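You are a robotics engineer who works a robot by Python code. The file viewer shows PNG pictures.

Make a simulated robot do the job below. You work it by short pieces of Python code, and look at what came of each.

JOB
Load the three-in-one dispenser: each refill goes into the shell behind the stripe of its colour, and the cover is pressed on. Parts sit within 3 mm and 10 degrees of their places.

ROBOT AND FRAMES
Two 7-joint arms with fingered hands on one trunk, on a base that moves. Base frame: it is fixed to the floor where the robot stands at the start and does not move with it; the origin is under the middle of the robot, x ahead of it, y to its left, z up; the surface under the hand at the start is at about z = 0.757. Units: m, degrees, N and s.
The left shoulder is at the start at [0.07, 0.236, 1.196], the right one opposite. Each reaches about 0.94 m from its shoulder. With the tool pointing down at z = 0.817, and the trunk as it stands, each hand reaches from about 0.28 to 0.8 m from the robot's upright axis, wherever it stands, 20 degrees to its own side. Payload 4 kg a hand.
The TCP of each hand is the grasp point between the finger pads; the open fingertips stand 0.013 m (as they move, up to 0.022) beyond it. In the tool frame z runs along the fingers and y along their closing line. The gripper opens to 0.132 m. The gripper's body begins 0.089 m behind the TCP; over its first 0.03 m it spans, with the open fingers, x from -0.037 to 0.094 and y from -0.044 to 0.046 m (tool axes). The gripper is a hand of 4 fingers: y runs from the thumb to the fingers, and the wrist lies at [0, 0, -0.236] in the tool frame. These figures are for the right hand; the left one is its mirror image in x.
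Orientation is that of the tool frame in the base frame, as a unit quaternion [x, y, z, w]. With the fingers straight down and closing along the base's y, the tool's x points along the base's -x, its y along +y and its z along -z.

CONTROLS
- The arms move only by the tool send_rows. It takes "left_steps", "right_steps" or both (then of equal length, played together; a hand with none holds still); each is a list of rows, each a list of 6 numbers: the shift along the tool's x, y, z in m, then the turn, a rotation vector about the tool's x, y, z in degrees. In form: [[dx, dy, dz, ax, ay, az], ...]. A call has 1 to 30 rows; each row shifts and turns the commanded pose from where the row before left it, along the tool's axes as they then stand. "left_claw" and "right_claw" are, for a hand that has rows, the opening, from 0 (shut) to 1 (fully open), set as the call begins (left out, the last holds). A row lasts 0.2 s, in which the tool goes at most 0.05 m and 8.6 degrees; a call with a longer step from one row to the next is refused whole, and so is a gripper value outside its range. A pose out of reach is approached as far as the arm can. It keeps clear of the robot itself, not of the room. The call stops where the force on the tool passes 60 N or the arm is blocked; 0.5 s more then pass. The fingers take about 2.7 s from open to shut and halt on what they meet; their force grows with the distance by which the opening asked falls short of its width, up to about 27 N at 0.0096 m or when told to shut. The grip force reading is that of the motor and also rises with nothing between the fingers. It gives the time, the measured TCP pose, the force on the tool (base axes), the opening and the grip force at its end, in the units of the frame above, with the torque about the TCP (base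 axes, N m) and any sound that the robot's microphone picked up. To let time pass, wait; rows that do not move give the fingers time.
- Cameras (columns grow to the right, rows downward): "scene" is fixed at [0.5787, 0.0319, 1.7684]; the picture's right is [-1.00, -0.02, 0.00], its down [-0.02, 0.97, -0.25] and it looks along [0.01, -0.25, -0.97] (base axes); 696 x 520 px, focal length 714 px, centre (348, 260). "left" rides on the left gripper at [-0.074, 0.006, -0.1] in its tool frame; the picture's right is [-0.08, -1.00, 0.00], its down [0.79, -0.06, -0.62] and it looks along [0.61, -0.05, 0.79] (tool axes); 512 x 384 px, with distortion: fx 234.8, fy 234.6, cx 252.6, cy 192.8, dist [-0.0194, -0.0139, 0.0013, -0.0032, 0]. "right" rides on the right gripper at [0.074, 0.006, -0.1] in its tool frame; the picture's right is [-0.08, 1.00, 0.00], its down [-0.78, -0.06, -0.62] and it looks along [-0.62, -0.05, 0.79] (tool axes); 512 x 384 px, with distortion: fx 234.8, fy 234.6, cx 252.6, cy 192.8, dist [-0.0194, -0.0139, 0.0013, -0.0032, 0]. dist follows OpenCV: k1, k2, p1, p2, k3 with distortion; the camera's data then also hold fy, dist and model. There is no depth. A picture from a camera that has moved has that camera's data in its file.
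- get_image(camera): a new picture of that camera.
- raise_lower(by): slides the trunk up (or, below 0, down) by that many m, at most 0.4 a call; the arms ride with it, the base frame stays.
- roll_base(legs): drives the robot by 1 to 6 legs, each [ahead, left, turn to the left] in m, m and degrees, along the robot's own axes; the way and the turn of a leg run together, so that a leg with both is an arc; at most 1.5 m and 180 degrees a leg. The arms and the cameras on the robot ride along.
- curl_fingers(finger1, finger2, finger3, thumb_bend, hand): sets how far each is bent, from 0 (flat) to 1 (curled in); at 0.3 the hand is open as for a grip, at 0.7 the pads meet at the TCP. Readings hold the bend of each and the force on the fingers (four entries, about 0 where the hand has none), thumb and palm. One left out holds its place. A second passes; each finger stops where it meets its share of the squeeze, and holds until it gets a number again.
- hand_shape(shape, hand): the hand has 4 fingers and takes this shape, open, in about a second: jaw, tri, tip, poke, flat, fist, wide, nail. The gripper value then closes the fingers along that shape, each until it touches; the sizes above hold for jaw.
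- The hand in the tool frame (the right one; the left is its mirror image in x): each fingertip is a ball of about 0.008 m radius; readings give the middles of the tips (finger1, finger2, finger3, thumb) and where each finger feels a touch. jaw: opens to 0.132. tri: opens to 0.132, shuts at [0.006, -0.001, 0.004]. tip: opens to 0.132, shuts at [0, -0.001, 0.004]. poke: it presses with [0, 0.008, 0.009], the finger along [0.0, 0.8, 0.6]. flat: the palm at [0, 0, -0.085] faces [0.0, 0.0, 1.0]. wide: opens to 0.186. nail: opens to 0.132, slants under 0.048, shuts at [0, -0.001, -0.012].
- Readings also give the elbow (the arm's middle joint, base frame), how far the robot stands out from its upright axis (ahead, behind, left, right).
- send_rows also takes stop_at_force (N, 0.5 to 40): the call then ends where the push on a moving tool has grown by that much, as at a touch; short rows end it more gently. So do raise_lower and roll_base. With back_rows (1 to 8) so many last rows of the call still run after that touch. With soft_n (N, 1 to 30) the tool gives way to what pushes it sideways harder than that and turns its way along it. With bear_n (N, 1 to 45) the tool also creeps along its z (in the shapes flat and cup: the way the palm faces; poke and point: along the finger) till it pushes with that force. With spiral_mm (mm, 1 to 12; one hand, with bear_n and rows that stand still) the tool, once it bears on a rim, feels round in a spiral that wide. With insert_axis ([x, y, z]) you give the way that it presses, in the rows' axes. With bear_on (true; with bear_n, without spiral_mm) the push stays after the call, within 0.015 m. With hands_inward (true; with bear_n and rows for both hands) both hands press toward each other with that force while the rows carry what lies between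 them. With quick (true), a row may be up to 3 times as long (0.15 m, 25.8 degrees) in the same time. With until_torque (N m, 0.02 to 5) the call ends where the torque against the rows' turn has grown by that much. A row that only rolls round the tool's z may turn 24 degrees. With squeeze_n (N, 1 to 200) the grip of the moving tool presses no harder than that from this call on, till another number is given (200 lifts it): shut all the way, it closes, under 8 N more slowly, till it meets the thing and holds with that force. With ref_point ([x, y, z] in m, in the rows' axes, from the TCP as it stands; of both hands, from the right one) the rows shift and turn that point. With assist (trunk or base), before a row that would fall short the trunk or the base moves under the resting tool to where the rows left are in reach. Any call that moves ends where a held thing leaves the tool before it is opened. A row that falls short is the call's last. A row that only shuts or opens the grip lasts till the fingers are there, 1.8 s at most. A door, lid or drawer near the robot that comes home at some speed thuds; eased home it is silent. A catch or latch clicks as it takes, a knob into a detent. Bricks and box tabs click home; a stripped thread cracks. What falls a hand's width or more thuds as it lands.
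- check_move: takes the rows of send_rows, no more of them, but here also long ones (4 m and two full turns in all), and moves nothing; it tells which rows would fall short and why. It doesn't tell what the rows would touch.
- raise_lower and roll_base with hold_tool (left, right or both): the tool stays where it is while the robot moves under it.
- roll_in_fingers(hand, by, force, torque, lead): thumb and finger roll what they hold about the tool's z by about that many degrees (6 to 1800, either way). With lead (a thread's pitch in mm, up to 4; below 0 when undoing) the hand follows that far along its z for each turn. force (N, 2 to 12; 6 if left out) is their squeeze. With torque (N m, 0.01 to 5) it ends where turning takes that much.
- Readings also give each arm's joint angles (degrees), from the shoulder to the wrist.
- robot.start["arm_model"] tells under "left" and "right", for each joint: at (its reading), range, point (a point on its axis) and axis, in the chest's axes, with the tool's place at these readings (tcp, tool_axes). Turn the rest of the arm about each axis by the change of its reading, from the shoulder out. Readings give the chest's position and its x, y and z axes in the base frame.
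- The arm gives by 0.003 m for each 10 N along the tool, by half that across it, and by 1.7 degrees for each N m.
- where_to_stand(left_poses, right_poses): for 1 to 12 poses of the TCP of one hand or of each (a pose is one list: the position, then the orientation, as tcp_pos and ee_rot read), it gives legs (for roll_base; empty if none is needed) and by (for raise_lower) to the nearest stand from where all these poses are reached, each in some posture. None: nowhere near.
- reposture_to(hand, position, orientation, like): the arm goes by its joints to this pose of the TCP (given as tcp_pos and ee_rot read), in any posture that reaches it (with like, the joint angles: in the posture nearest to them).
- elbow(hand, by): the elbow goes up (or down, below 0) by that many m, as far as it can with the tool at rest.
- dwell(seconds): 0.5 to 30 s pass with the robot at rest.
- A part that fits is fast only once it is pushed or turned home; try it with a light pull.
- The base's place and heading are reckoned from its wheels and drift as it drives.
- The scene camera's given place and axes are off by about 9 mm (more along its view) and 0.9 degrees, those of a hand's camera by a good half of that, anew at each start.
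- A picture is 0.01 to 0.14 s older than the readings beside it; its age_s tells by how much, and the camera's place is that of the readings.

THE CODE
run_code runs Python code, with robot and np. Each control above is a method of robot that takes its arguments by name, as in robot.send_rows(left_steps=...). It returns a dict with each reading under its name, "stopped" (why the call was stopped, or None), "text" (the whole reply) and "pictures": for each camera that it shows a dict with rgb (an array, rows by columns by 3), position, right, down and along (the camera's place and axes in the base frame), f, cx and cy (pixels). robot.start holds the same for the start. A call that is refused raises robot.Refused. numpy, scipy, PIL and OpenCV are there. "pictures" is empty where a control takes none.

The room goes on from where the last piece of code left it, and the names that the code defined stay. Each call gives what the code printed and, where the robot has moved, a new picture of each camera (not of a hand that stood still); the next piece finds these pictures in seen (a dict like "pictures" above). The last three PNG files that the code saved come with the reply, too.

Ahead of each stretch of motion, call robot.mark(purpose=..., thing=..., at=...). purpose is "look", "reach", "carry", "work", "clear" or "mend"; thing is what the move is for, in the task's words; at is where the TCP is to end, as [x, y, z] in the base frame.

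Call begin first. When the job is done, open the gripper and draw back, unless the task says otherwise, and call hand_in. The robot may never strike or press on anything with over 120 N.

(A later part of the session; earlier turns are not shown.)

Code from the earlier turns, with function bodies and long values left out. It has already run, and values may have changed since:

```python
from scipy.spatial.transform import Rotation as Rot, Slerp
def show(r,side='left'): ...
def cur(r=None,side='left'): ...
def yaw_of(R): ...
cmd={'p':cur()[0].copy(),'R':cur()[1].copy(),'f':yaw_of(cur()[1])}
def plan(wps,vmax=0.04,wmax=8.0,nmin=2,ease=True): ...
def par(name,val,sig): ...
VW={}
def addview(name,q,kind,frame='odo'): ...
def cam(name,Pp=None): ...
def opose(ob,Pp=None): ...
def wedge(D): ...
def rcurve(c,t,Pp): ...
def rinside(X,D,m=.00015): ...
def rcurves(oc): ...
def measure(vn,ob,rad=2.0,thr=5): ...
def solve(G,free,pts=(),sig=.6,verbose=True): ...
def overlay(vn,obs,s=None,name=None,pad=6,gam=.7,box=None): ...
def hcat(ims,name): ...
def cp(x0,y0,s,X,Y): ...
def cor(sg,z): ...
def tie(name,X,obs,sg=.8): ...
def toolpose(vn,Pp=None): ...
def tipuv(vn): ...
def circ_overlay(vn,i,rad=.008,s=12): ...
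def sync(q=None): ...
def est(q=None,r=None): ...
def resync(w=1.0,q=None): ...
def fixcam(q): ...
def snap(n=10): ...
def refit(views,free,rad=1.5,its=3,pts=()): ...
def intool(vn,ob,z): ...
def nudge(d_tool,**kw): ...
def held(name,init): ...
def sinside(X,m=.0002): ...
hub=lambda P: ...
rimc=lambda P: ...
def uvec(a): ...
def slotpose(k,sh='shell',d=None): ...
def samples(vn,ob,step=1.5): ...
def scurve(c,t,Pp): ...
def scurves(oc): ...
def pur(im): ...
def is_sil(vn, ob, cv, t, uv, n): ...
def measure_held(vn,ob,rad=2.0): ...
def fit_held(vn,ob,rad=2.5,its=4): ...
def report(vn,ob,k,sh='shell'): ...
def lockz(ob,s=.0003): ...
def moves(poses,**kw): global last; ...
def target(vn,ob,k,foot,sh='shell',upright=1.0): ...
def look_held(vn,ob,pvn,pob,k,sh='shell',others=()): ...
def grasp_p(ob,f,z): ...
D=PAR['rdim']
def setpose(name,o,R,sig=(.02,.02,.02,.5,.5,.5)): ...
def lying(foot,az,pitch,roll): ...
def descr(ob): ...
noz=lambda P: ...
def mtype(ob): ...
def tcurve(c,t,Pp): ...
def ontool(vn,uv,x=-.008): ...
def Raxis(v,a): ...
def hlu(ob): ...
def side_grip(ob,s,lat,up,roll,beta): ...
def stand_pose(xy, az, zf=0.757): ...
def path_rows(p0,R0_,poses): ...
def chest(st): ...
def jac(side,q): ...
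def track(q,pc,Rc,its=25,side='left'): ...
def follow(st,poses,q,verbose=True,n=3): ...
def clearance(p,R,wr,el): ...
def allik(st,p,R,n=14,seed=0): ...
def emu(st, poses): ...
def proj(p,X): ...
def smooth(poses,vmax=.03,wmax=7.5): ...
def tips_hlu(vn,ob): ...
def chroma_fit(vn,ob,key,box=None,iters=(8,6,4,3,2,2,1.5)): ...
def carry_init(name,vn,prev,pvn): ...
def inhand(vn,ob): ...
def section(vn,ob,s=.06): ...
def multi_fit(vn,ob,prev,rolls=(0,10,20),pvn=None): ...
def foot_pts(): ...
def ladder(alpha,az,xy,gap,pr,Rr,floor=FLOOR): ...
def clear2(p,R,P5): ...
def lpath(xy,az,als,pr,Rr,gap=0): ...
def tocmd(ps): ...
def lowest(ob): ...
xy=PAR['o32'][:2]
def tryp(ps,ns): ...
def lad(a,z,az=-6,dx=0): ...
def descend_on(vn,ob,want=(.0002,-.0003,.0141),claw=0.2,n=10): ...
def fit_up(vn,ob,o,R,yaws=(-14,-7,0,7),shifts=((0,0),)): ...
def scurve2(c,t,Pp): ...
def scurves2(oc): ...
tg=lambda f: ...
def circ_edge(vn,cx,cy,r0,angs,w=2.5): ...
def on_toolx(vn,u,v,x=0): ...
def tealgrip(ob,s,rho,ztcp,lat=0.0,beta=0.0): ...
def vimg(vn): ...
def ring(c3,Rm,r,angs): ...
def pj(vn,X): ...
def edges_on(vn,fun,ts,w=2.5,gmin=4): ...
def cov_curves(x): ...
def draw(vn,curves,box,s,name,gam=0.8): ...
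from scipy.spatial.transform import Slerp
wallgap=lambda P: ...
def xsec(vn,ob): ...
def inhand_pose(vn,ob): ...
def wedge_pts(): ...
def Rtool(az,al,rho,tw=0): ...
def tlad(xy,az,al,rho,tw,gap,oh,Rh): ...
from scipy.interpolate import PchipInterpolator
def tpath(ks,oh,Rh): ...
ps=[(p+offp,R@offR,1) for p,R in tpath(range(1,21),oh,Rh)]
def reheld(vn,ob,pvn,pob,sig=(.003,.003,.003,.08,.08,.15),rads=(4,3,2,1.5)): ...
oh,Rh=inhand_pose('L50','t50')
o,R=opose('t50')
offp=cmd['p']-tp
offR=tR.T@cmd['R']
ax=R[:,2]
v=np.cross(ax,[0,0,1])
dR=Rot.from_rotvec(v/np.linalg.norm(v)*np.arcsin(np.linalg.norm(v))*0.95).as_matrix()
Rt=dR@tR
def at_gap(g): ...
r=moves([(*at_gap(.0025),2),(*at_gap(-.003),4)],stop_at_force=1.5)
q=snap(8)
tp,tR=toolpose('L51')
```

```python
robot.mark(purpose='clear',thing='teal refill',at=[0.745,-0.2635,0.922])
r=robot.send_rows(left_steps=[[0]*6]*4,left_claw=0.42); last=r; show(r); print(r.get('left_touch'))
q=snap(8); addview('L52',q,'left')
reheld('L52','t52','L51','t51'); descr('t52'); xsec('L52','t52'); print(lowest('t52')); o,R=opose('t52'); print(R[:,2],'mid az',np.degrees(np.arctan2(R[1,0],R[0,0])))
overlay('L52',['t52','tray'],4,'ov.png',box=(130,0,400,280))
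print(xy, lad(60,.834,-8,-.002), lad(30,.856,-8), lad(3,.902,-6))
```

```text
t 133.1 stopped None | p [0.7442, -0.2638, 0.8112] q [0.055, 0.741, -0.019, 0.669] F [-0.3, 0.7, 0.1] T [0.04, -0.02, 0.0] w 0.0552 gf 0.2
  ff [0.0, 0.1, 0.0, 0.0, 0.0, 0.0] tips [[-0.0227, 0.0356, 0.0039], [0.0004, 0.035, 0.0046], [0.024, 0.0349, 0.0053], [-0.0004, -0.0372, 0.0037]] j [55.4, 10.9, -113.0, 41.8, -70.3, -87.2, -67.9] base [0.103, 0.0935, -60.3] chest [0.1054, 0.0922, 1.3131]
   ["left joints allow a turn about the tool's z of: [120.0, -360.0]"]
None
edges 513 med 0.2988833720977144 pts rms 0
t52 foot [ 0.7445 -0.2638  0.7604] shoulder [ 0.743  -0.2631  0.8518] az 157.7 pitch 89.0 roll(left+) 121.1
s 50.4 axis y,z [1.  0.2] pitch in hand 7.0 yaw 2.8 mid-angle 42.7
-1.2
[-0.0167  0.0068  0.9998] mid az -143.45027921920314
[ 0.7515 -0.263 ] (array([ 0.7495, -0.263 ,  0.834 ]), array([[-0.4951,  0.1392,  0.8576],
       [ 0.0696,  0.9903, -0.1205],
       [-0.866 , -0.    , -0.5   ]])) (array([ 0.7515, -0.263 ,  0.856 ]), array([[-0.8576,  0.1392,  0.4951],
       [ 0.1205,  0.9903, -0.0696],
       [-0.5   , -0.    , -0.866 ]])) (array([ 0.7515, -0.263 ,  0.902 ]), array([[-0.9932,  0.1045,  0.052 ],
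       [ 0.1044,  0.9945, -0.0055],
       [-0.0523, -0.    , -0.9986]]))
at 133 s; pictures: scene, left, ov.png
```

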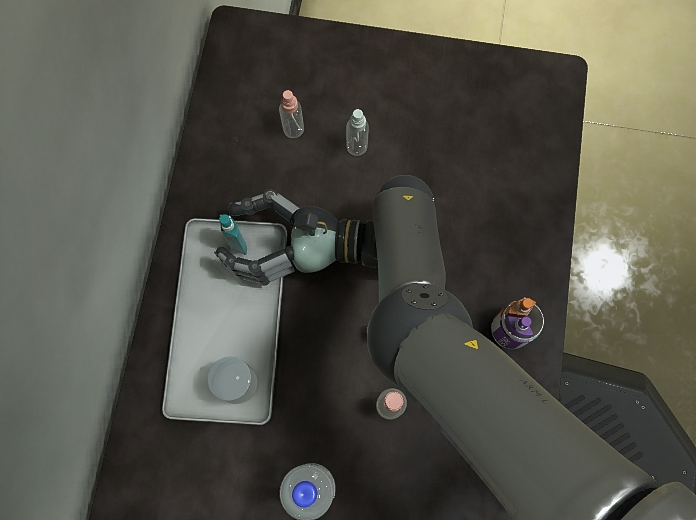

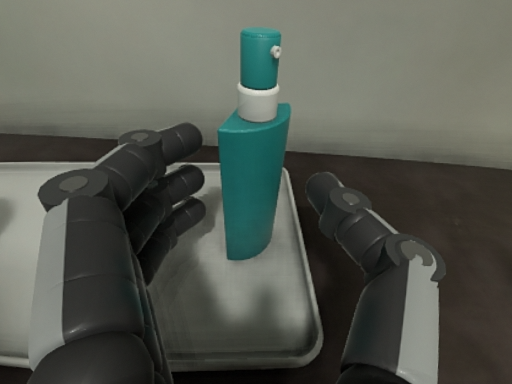

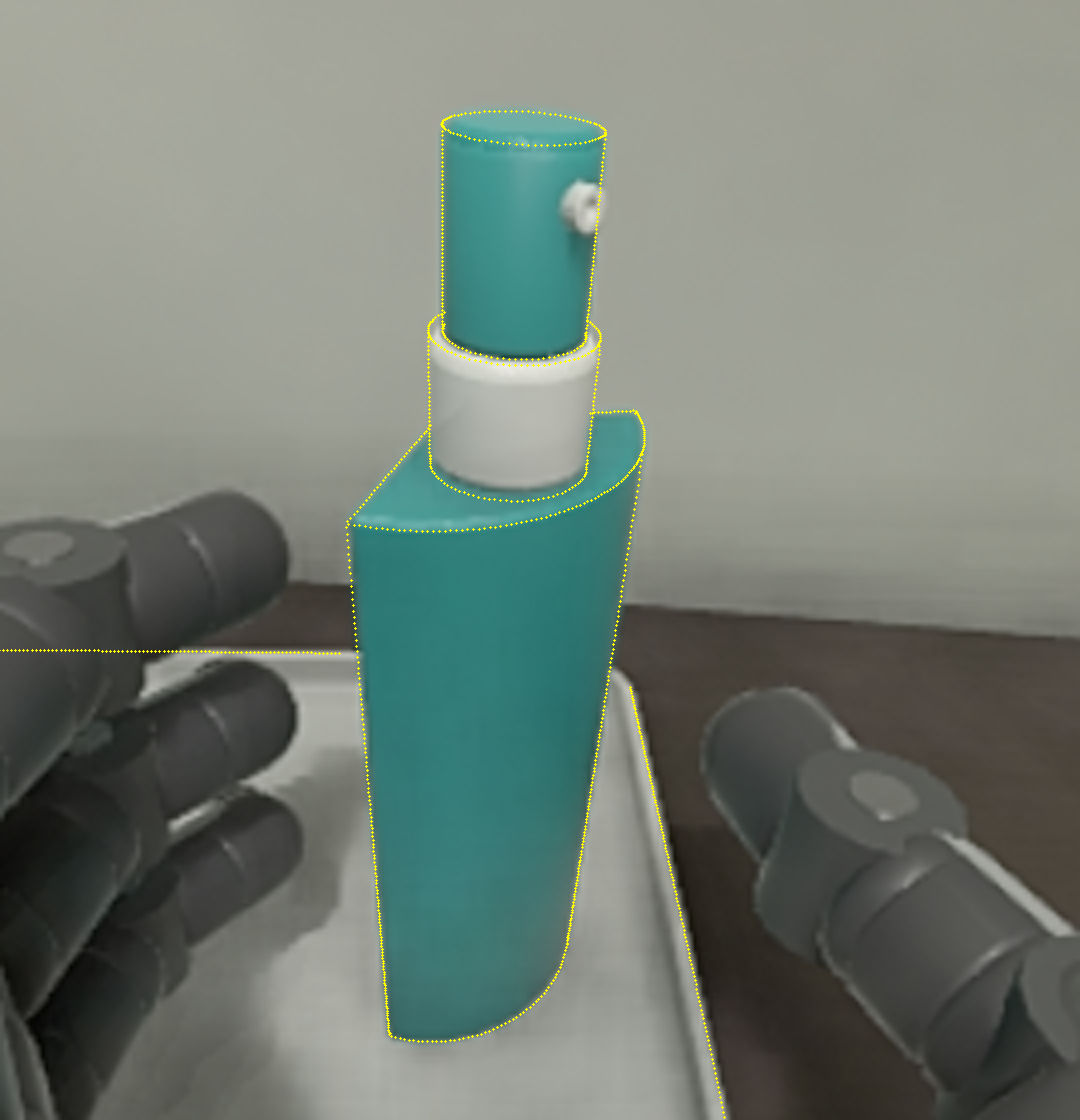

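```python
o,R=opose('t52'); top=o+R[:,2]*0.098
xy=np.array([top[0],top[1]])+ (cmd['p']-cur()[0])[:2]*0.5
print(xy)
robot.mark(purpose='reach',thing='teal refill',at=[float(xy[0]),float(xy[1]),0.868])
K2=np.array([[0,84,.8115,-6,2.6],[3,70,.821,-7,1.5],[5,58,.830,-8,.5],[9,30,.856,-8,0],[12,10,.883,-3,0],[14,2,.895,9,0],[16,0,.898,24,0],[18,0,.898,36.5,0]])
IP2=PchipInterpolator(K2[:,0],K2[:,1:])
ps=[]
for k in range(1,19):
    al,z,az,tw=IP2(k); ps.append((np.array([xy[0],xy[1],z]),Rtool(az,al,0,tw),1))
prev=cmd['R']
print([round(np.degrees(Rot.from_matrix((a[1] if i else cmd['R']).T@b[1]).magnitude()),1) for i,(a,b) in enumerate(zip([ps[0]]+ps[:-1],ps))])
print(tryp([(p,R) for p,R,n in ps],[1]*len(ps)))
```

```text
[ 0.7425 -0.2633]
[np.float64(4.2), np.float64(4.7), np.float64(5.1), np.float64(5.8), np.float64(6.3), np.float64(6.7), np.float64(7.1), np.float64(7.2), np.float64(7.0), np.float64(7.2), np.float64(7.2), np.float64(6.4), np.float64(7.0), np.float64(7.7), np.float64(7.6), np.float64(7.6), np.float64(6.5), np.float64(6.0)]
every row is in reach
at 133 s; pictures: scene
```

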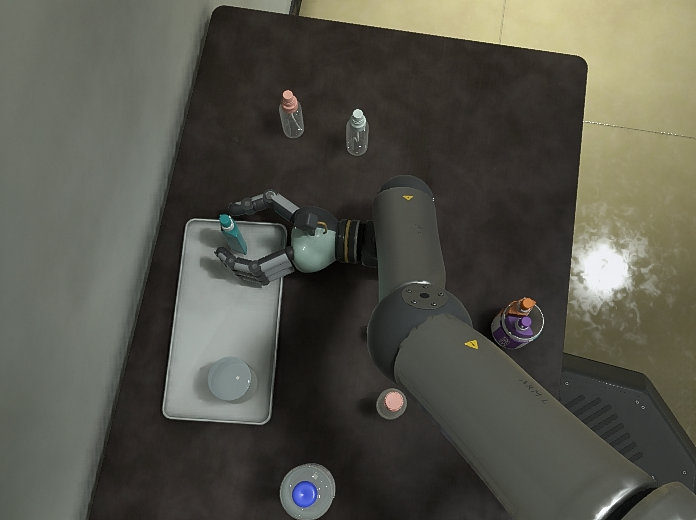

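```python
r=moves(ps,left_claw=0.7)
r=robot.hand_shape(shape='tip',hand='left'); last=r; show(r)
q=snap(8); addview('L53',q,'left')
o,R=opose('t52'); az=np.degrees(np.arctan2(R[1,0],R[0,0]))
setpose('t53',np.array([o[0]-.0006,o[1]+.0002,.7608]),Rot.from_euler('z',az,degrees=True).as_matrix(),sig=(.005,.005,.0007,.005,.005,.2))
VW['L53']['occ']=['t53']
refit({'L53':['tray']},['v_L53'],rad=3,its=2)
for rad in (4,3,2,1.5): refit({'L53':['t53']},['t53'],rad=rad,its=2)
o,R=opose('t53'); print(o,R[:,2],'mid az',np.degrees(np.arctan2(R[1,0],R[0,0])))
overlay('L53',['t53','tray'],7,'ov.png',box=(190,50,330,220))
```

```text
t 137.3 stopped None | p [0.7426, -0.2626, 0.8976] q [-0.311, 0.95, 0.002, -0.002] F [-0.6, -0.2, 0.3] T [-0.01, 0.02, -0.01] w 0.0907 gf 0.1
  ff [0.0, 0.0, 0.0, 0.1, 0.0, 0.1] tips [[-0.0228, 0.0537, 0.0042], [0.0, 0.0541, 0.0052], [0.0231, 0.0541, 0.0046], [0.0003, -0.0556, 0.0038]] j [87.2, 38.9, -105.9, 59.6, -73.5, 7.0, -61.5] base [0.103, 0.0935, -60.3] chest [0.1063, 0.093, 1.3123]
   ["left joints allow a turn about the tool's z of: [130.0, -240.0]"]
t 138.2 stopped None | p [0.7426, -0.2624, 0.8975] q [-0.311, 0.951, 0.002, -0.002] F [-0.1, 0.4, 0.6] T [0.01, -0.02, -0.01] w 0.13 gf 0.0
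  ff [0.0, 0.1, 0.0, 0.0, 0.0, 0.0] tips [[-0.023, 0.0981, -0.0087], [-0.0001, 0.0737, 0.0057], [0.0229, 0.0984, -0.0087], [-0.0003, -0.0742, 0.0044]] j [87.2, 38.9, -105.8, 59.6, -73.5, 7.0, -61.6] base [0.103, 0.0935, -60.3] chest [0.1063, 0.0932, 1.3123]
edges 315 med 0.09788059353000082 pts rms 0
edges 306 med 0.2339532367440246 pts rms 0
  t53 [ 0.7439 -0.2643  0.7601 -2.5011  0.002   0.0035] +- [0.0001 0.0002 0.0004 0.004  0.0017 0.0016]
edges 308 med 0.2376501769027604 pts rms 0
  t53 [ 0.7439 -0.2643  0.7601 -2.5008  0.0022  0.0034] +- [0.0001 0.0002 0.0004 0.004  0.0017 0.0016]
edges 308 med 0.21754142659907238 pts rms 0
  t53 [ 0.7439 -0.2643  0.7602 -2.5012  0.0019  0.0036] +- [0.0001 0.0002 0.0004 0.004  0.0017 0.0016]
edges 305 med 0.20531116096645602 pts rms 0
  t53 [ 0.7439 -0.2643  0.7602 -2.5012  0.0015  0.0037] +- [0.0001 0.0002 0.0004 0.004  0.0017 0.0016]
[ 0.7439 -0.2643  0.7602] [ 0.0037 -0.0015  1.    ] mid az -143.3099604468413
at 138 s; pictures: scene, left, ov.png
```

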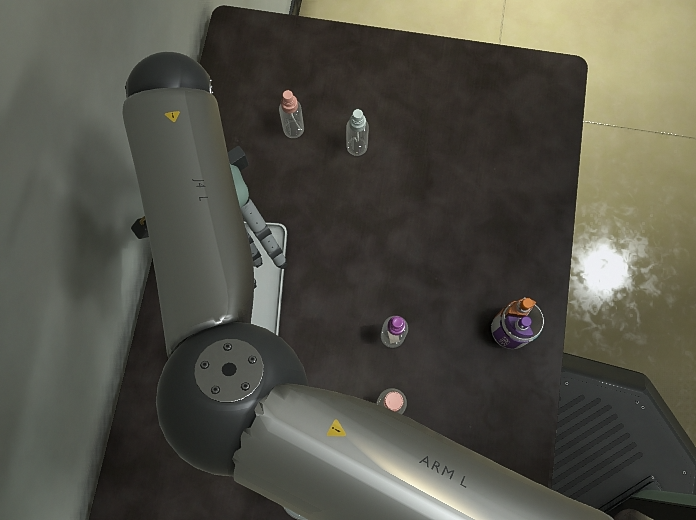

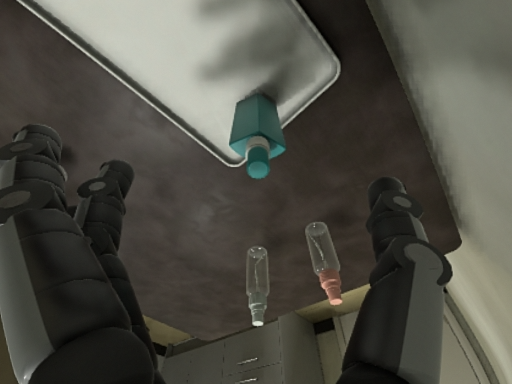

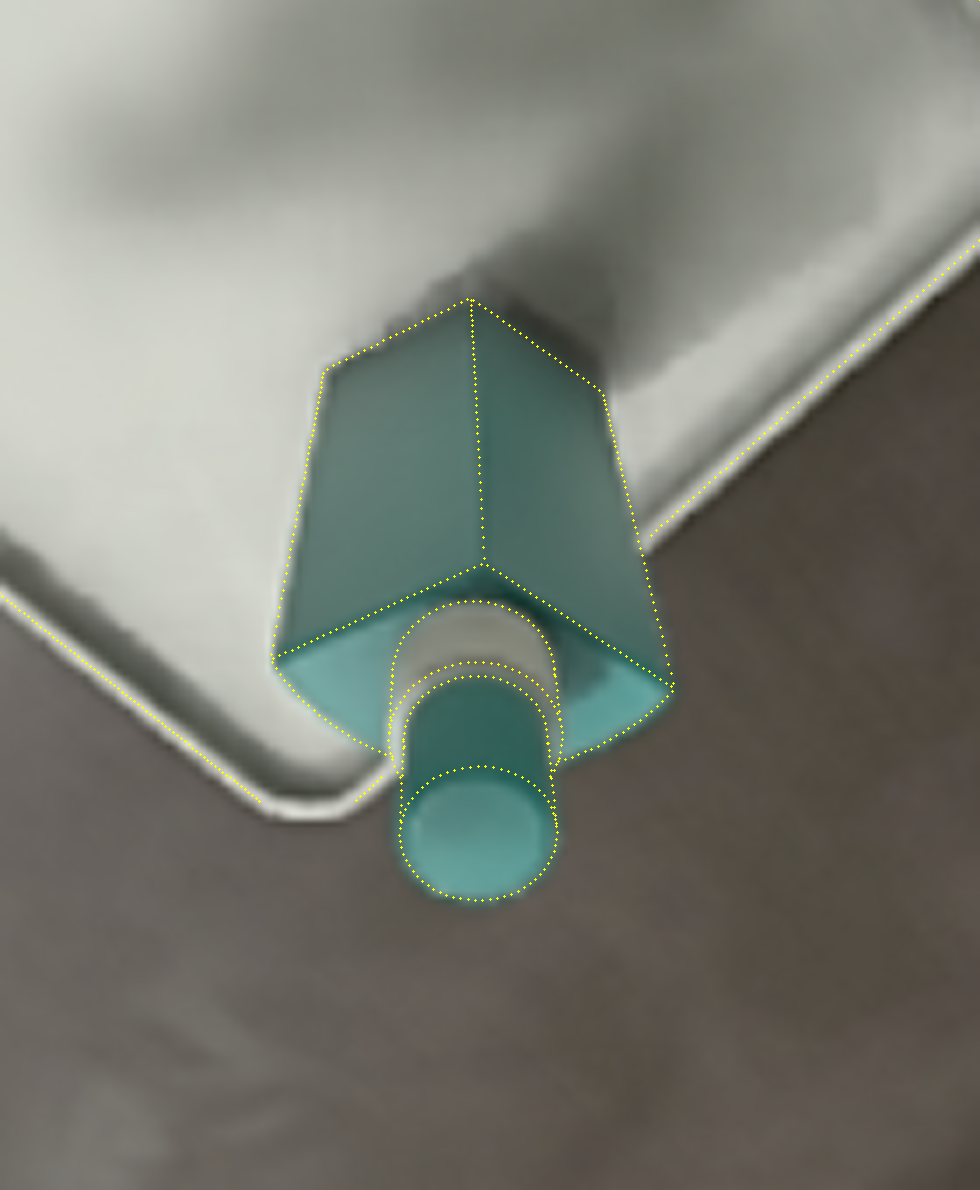

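```python
def shoulder_in_tool(vn,ob):
    o_,R_=inhand_pose(vn,ob); return o_+R_[:,2]*D[2],R_
s_,R_=shoulder_in_tool('L53','t53'); print(s_,R_)
want=np.array([0.0002,-0.0009,0.0165])
tp,tR=toolpose('L53'); dp=tR@(s_-want); print(dp)
p0=cmd['p'].copy(); R0=cmd['R']
es=np.array([.05,.14,.27,.42,.57,.70,.81,.90,.96,1.0])
ps=[(p0+dp*np.array([min(1,2*e),min(1,2*e),e]),R0,1) for e in es]
r=moves(ps,left_claw=0.19); print(r.get('left_touch'))
def look_stand(vn,ob,pob):
    q=snap(8); addview(vn,q,'left')
    setpose(ob,*opose(pob),sig=(.003,.003,.001,.005,.005,.1)); VW[vn]['occ']=[ob]
    import io,contextlib
    with contextlib.redirect_stdout(io.StringIO()) as f:
        for rad in (4,3,2,1.5): refit({vn:[ob]},[ob],rad=rad,its=2)
    print(f.getvalue().splitlines()[-2])
    s_,R_=shoulder_in_tool(vn,ob); print('shoulder in tool mm',np.round(s_*1e3,2),'axis',np.round(R_[:,2],3),'mid',np.round(R_[:,0],3))
look_stand('L54','t54','t53')
overlay('L54',['t54'],7,'ov.png',box=(180,70,340,240))
```

```text
[-0.0008 -0.0017  0.0471] [[ 1.     -0.0082  0.0012]
 [-0.0082 -1.     -0.0008]
 [ 0.0012  0.0008 -1.    ]]
[ 0.0012 -0.     -0.0306]
t 140.7 stopped None | p [0.7446, -0.2643, 0.8682] q [-0.311, 0.951, 0.002, -0.002] F [-0.8, -0.5, -0.3] T [0.02, 0.0, 0.0] w 0.0294 gf 3.2
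  ff [0.1, 0.0, 0.1, 0.0, 0.1, 0.0] tips [[-0.0222, 0.1002, -0.0099], [0.0005, 0.0166, 0.0041], [0.0227, 0.1006, -0.0105], [0.0002, -0.0254, 0.0029]] j [84.0, 37.0, -107.6, 56.1, -69.5, 7.7, -62.4] base [0.103, 0.0935, -60.3] chest [0.1066, 0.0926, 1.3174]
   ["left joints allow a turn about the tool's z of: [130.0, -240.0]"]
None
edges 365 med 0.29010649587242304 pts rms 0
shoulder in tool mm [ 0.12 -0.86 16.29] axis [-0.  0. -1.] mid [ 1.   -0.01 -0.  ]
at 141 s; pictures: scene, left, ov.png
```

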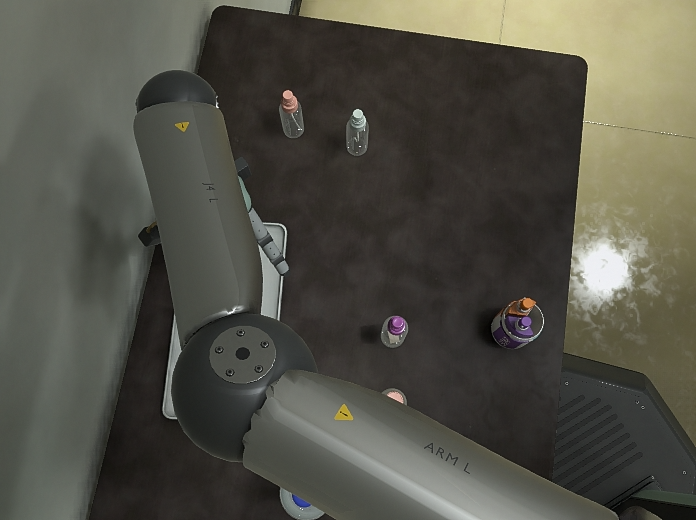

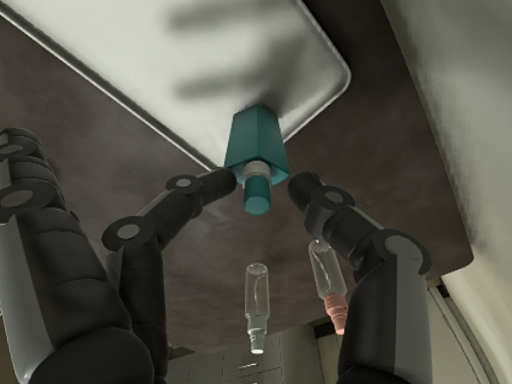

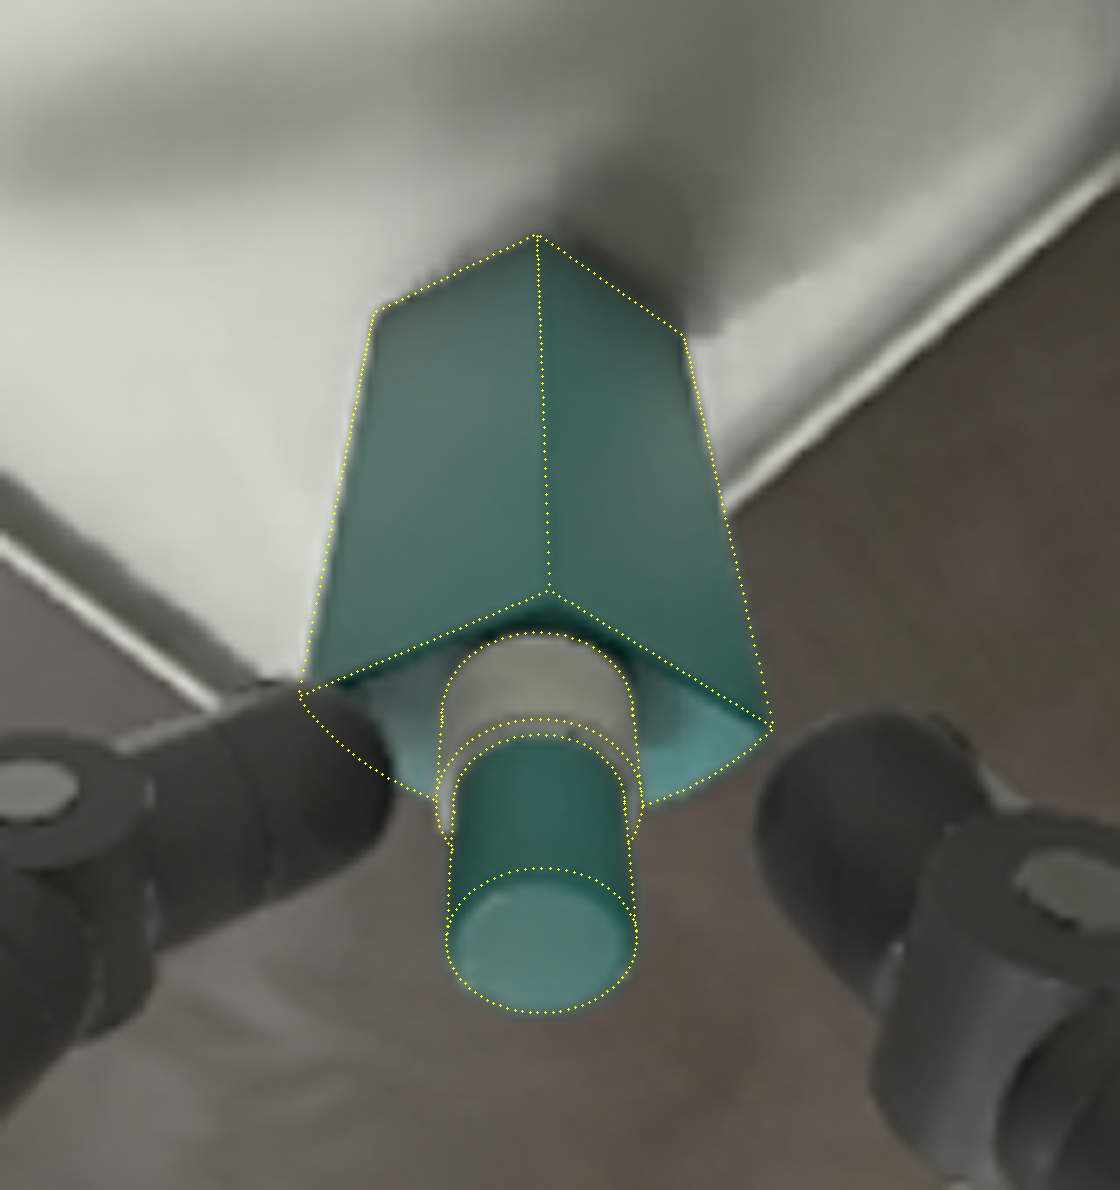

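```python
g=robot.get_image(camera='left'); print({k:v for k,v in g.items() if k.startswith('left_')})
for v in ('L34','L35','L36','L37','L15','L14','L13'):
    rr=VW[v]['q'].get('r'); print(v,rr['left_gripper_width'],rr['left_fingertips'][1],rr['left_fingertips'][3],rr.get('left_touch'))
```

```text
{}
L34 0.0313 [0.0004, 0.0196, 0.0039] [0.0003, -0.027, 0.0045] None
L35 0.023 [0.0005, 0.0181, 0.0054] [-0.0003, -0.0232, 0.0042] None
L36 0.0096 [0.0006, 0.0129, 0.0057] [-0.0002, -0.0164, 0.0039] [None, [0.0015, 0.0083, 0.0067], None, [0.0005, -0.0086, 0.0048]]
L37 0.0095 [0.0006, 0.0129, 0.0057] [-0.0002, -0.0164, 0.0039] [None, [-0.0002, 0.0076, 0.0051], None, [-0.001, -0.009, 0.004]]
L15 0.0267 [0.0008, 0.0209, 0.005] [0.0003, -0.022, 0.0034] None
L14 0.0267 [0.0008, 0.0209, 0.005] [0.0003, -0.022, 0.0034] [None, [-0.0011, 0.0216, 0.0141], None, None]
L13 0.0267 [-0.0002, 0.0197, 0.0042] [0.0003, -0.022, 0.0034] [None, [-0.0013, 0.0189, 0.0143], None, None]
at 141 s; pictures: none, as the robot has not moved
```

```python
p0=cmd['p'].copy(); R0=cmd['R']
r=moves([(p0+[0,0,-.0012],R0,1),(p0+[0,0,-.0012],R0,6)],left_claw=0.0,squeeze_n=8); print(r.get('left_touch'))
q=snap(8); addview('L55',q,'left')
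reheld('L55','t55','L54','t54',sig=(.002,.002,.001,.05,.05,.1))
s_,R_=shoulder_in_tool('L55','t55'); print('shoulder in tool mm',np.round(s_*1e3,2),'axis',np.round(R_[:,2],3),'mid',np.round(R_[:,0],3))
overlay('L55',['t55'],7,'ov.png',box=(180,70,340,240))
```

```text
t 143.4 stopped None | p [0.7445, -0.2642, 0.8683] q [-0.311, 0.951, 0.001, -0.002] F [0.6, -0.5, 1.7] T [0.01, 0.0, 0.02] w 0.0108 gf 4.0
  ff [0.1, 4.9, 0.0, 0.1, 5.2, 0.1] tips [[-0.023, 0.089, -0.0011], [0.0001, 0.0117, 0.0065], [0.0227, 0.0878, -0.0003], [-0.0002, -0.0187, 0.0036]] j [83.9, 36.9, -107.6, 56.0, -69.4, 7.7, -62.4] base [0.103, 0.0935, -60.3] chest [0.1063, 0.0929, 1.3174]
   ["left joints allow a turn about the tool's z of: [130.0, -250.0]"]
[None, [-0.0008, 0.0063, 0.0069], None, [-0.0011, -0.0137, 0.0073]]
edges 329 med 0.2876563845232034 pts rms 0
shoulder in tool mm [ 0.14 -2.48 16.4 ] axis [ 0.009 -0.008 -1.   ] mid [ 1.    -0.007  0.009]
at 143 s; pictures: scene, left, ov.png
```

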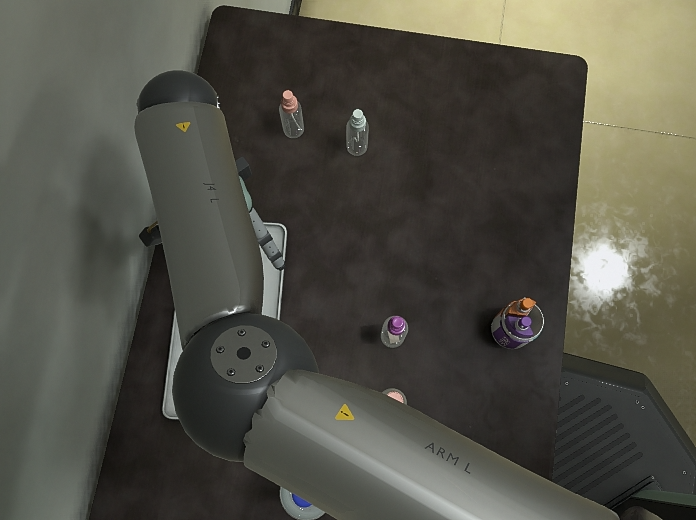

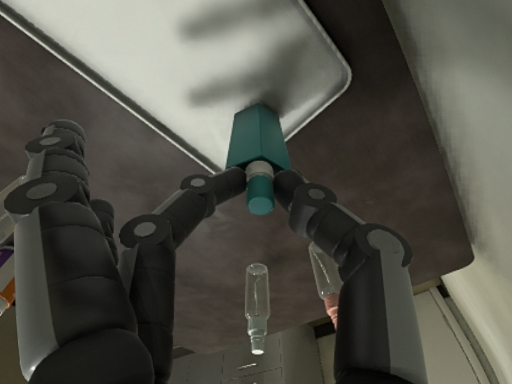

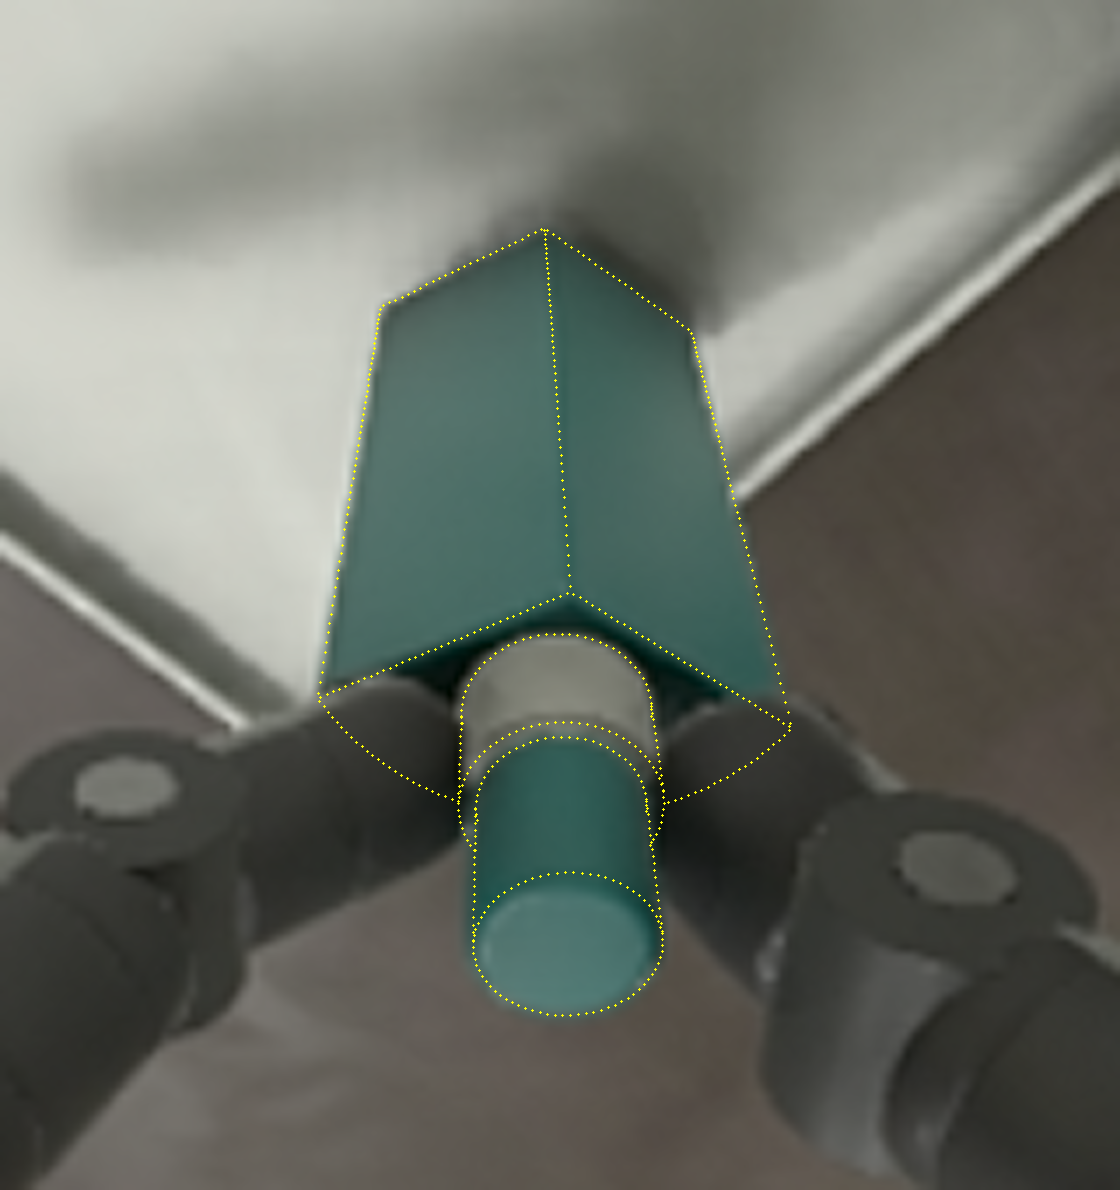

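```python
r=robot.send_rows(left_steps=[[0]*6]*4); last=r; show(r); print(r.get('left_touch'))
q=snap(8); addview('L56',q,'left')
reheld('L56','t56','L55','t55',sig=(.002,.002,.001,.05,.05,.1))
s_,R_=shoulder_in_tool('L56','t56'); print('shoulder in tool mm',np.round(s_*1e3,2),'axis',np.round(R_[:,2],3),'mid',np.round(R_[:,0],3))
```

```text
t 144.7 stopped None | p [0.7444, -0.2642, 0.8682] q [-0.311, 0.951, 0.001, -0.002] F [0.8, 0.6, 1.7] T [-0.01, -0.01, 0.02] w 0.0099 gf 6.4
  ff [0.0, 5.7, 0.0, 0.1, 6.1, 0.0] tips [[-0.0232, 0.0822, 0.0011], [0.0001, 0.0117, 0.0065], [0.023, 0.0828, 0.001], [-0.0002, -0.0187, 0.0036]] j [83.9, 36.9, -107.6, 56.0, -69.4, 7.7, -62.4] base [0.103, 0.0935, -60.3] chest [0.1063, 0.0928, 1.3174]
   ["left joints allow a turn about the tool's z of: [130.0, -250.0]"]
[None, [-0.0015, 0.0058, 0.0069], None, [-0.0008, -0.0115, 0.0057]]
edges 325 med 0.2927078319213902 pts rms 0
shoulder in tool mm [ 0.   -2.5  16.35] axis [ 0.008 -0.006 -1.   ] mid [ 1.    -0.008  0.008]
at 145 s; pictures: scene
```

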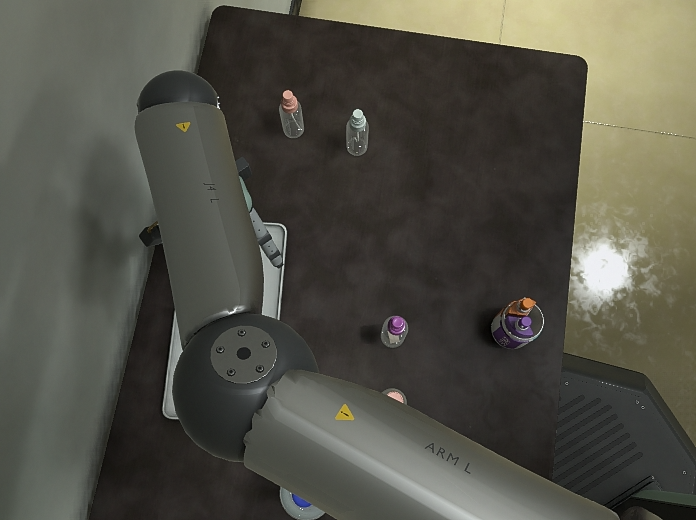

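```python
robot.mark(purpose='carry',thing='teal refill',at=[0.337,-0.136,0.865])
p0=cmd['p'].copy(); R0=cmd['R']
r=moves([(p0+[0,0,.006],R0,3),(p0+[0,0,.006],R0,1)]); print(r.get('left_touch'))
q=snap(8); addview('L57',q,'left')
reheld('L57','t57','L56','t56',sig=(.002,.002,.002,.05,.05,.1))
s_,R_=shoulder_in_tool('L57','t57'); print('shoulder in tool mm',np.round(s_*1e3,2),'axis',np.round(R_[:,2],3),'mid',np.round(R_[:,0],3), 'foot',opose('t57')[0])
overlay('L57',['t57'],7,'ov.png',box=(180,70,340,240))
```

```text
t 145.8 stopped None | p [0.7441, -0.2644, 0.8728] q [-0.311, 0.951, 0.002, -0.002] F [0.0, -1.1, -0.3] T [0.01, -0.01, -0.01] w 0.0103 gf 2.8
  ff [0.1, 3.7, 0.0, 0.0, 3.9, 0.1] tips [[-0.0233, 0.086, -0.0009], [0.0001, 0.0117, 0.0065], [0.0223, 0.0876, -0.0013], [-0.0002, -0.0187, 0.0036]] j [84.5, 37.3, -107.4, 56.7, -70.0, 7.6, -62.2] base [0.103, 0.0935, -60.3] chest [0.1067, 0.0926, 1.3174]
   ["left joints allow a turn about the tool's z of: [130.0, -240.0]"]
[None, [-0.0012, 0.0064, 0.0063], None, [-0.0008, -0.011, 0.0036]]
edges 329 med 0.299264484909714 pts rms 0
shoulder in tool mm [ 0.04 -2.5  16.78] axis [ 0.007 -0.004 -1.   ] mid [ 1.    -0.008  0.007] foot [ 0.7446 -0.2661  0.765 ]
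at 146 s; pictures: scene, left, ov.png
```

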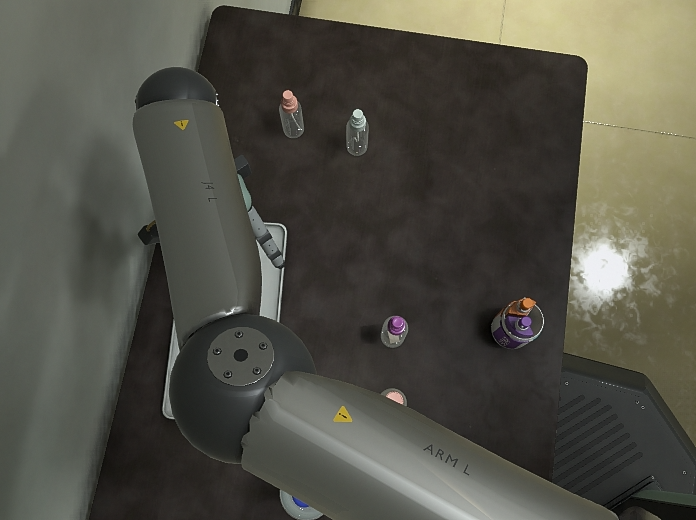

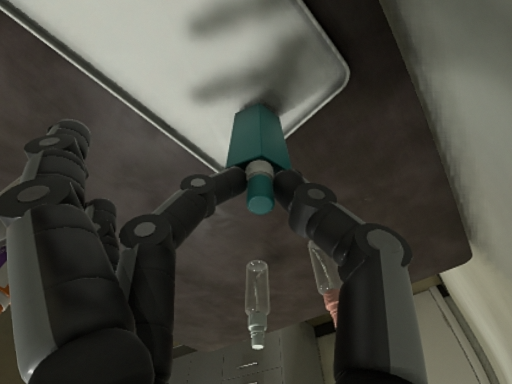

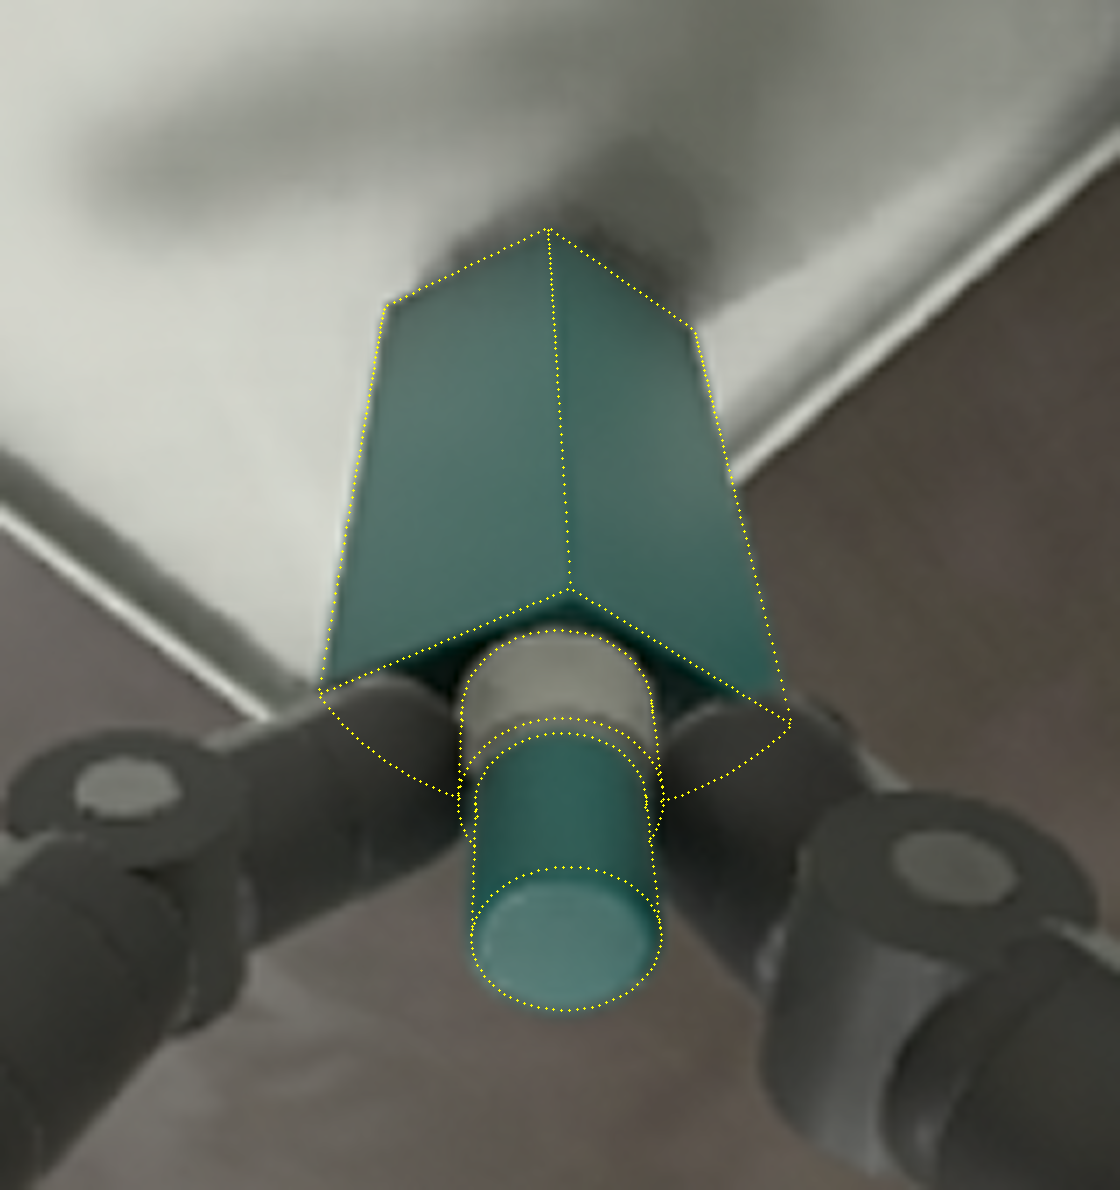

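```python
r=robot.send_rows(left_steps=[[0]*6]*6,left_claw=0.0,squeeze_n=8); last=r; show(r); print(r.get('left_touch')); print(r['text'][:200])
q=snap(8); addview('L58',q,'left')
reheld('L58','t58','L57','t57',sig=(.002,.002,.002,.05,.05,.1))
s_,R_=shoulder_in_tool('L58','t58'); print('shoulder in tool mm',np.round(s_*1e3,2),'axis',np.round(R_[:,2],3),'mid',np.round(R_[:,0],3), 'foot',opose('t58')[0])
```

```text
t 147.1 stopped None | p [0.744, -0.2645, 0.8726] q [-0.311, 0.951, 0.002, -0.002] F [0.3, -0.5, -0.7] T [0.0, 0.03, 0.02] w 0.0103 gf 3.3
  ff [0.1, 3.8, 0.0, 0.1, 3.9, 0.0] tips [[-0.0234, 0.0875, -0.0012], [0.0001, 0.0117, 0.0065], [0.0224, 0.0879, -0.0013], [-0.0002, -0.0187, 0.0036]] j [84.5, 37.2, -107.4, 56.7, -70.0, 7.6, -62.2] base [0.103, 0.0935, -60.3] chest [0.1067, 0.0926, 1.3174]
   ["left joints allow a turn about the tool's z of: [130.0, -240.0]"]
[None, [-0.0013, 0.0053, 0.0063], None, [-0.0003, -0.0117, 0.0043]]
time_s: 147.1
left_tcp_pos: [0.744, -0.2645, 0.8726]
left_ee_rot: [-0.311, 0.951, 0.002, -0.002]
left_force: [0.3, -0.5, -0.7]
left_mean force: [0.02, -0.11, -0.31]
left_wrist_torque: [0.0, 0.03, 0.02
edges 323 med 0.3063006449203783 pts rms 0
shoulder in tool mm [-0.05 -2.4  16.71] axis [ 0.007 -0.001 -1.   ] mid [ 1.    -0.008  0.007] foot [ 0.7447 -0.2663  0.7649]
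at 147 s; pictures: scene
```

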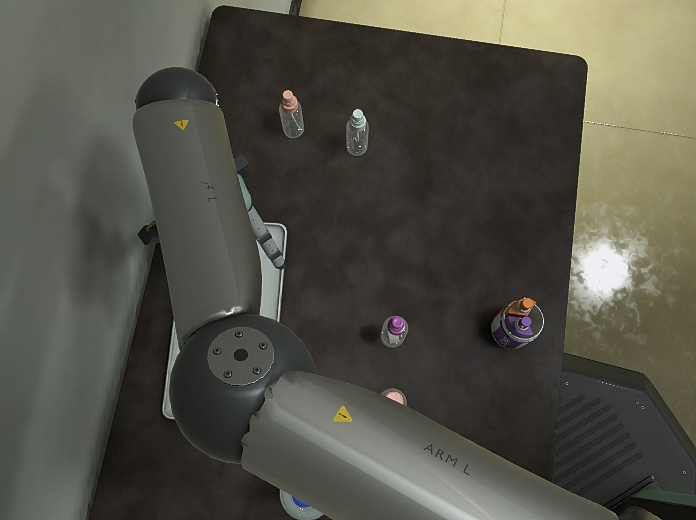

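```python
o,R=opose('o41'); setpose('oin',o-[0,0,.0007],R)
pt,Rt=target('L58','t58','teal',[.0164,0,.023]); print(pt,yaw_of(Rt))
p0=cmd['p'].copy(); R0=cmd['R']
W=np.array([[0,*p0],[2,p0[0]-.002,p0[1],p0[2]+.010],[5,.715,-.263,.902],[9,.635,-.260,.918],[13,.53,-.250,.945],[17,.425,-.215,.985],[20,.365,-.168,.999],[22.5,pt[0]+.005,pt[1]-.007,1.000],[24.5,pt[0],pt[1],.995],[27,pt[0],pt[1],pt[2]+.008],[29,*pt]])
IPc=PchipInterpolator(W[:,0],W[:,1:]); sl=Slerp([0,1],Rot.from_matrix([R0,Rt]))
ps=[]
for k in range(1,30):
    e=np.clip((k-2)/21,0,1); e=e*e*(3-2*e); ps.append((IPc(k),sl(e).as_matrix(),1))
print(np.round([p[0] for p in ps],3).tolist())
r=moves(ps); print(r.get('left_touch'))
look_held('L59','t59','L58','t58','teal',others=('pin','oin'))
s_,R_=shoulder_in_tool('L59','t59'); print('shoulder in tool mm',np.round(s_*1e3,2),'axis',np.round(R_[:,2],3),'mid',np.round(R_[:,0],3))
overlay('L59',['shell','t59'],8,'ov.png',box=(200,45,320,225))
```

```text
[ 0.3349 -0.1315  0.9644] -7.579676335791607
[[0.743, -0.263, 0.877], [0.742, -0.263, 0.882], [0.737, -0.263, 0.889], [0.727, -0.263, 0.896], [0.715, -0.263, 0.902], [0.7, -0.263, 0.906], [0.68, -0.262, 0.91], [0.658, -0.261, 0.914], [0.635, -0.26, 0.918], [0.611, -0.259, 0.924], [0.584, -0.256, 0.93], [0.557, -0.254, 0.937], [0.53, -0.25, 0.945], [0.503, -0.244, 0.955], [0.476, -0.236, 0.966], [0.449, -0.226, 0.977], [0.425, -0.215, 0.985], [0.402, -0.201, 0.991], [0.381, -0.184, 0.996], [0.365, -0.168, 0.999], [0.352, -0.154, 1.0], [0.343, -0.142, 1.0], [0.338, -0.136, 1.0], [0.335, -0.132, 0.997], [0.335, -0.132, 0.992], [0.335, -0.132, 0.981], [0.335, -0.132, 0.972], [0.335, -0.132, 0.968], [0.335, -0.132, 0.964]]
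t 153.4 stopped None | p [0.3355, -0.1333, 0.9647] q [0.066, 0.998, 0.0, -0.001] F [0.4, 1.2, -0.7] T [0.04, 0.01, 0.0] w 0.0107 gf 3.7
  ff [0.0, 4.1, 0.0, 0.0, 4.3, 0.0] tips [[-0.0237, 0.0881, -0.0014], [0.0, 0.0123, 0.005], [0.0224, 0.0879, -0.0013], [-0.0002, -0.0187, 0.0036]] j [103.1, 21.3, -112.7, 137.8, -68.9, -4.8, -14.1] base [0.103, 0.0935, -60.3] chest [0.1052, 0.0932, 1.3199]
   ["left joints allow a turn about the tool's z of: [160.0, -180.0]"]
[None, [-0.0011, 0.0054, 0.005], None, [-0.0008, -0.0116, 0.0045]]
edges 85 med 0.3240916117747798 pts rms 0
view corr [-0.0004  0.0008  0.0001  0.0016 -0.0005 -0.0002]
foot in slot axes (radial, tangential, above rim) mm [15.6  -0.54 22.14] shoulder [16.12 -0.38] yaw 0.32
shoulder in tool mm [-0.05 -2.4  16.71] axis [ 0.007 -0.001 -1.   ] mid [ 1.    -0.008  0.007]
at 153 s; pictures: scene, left, ov.png
```

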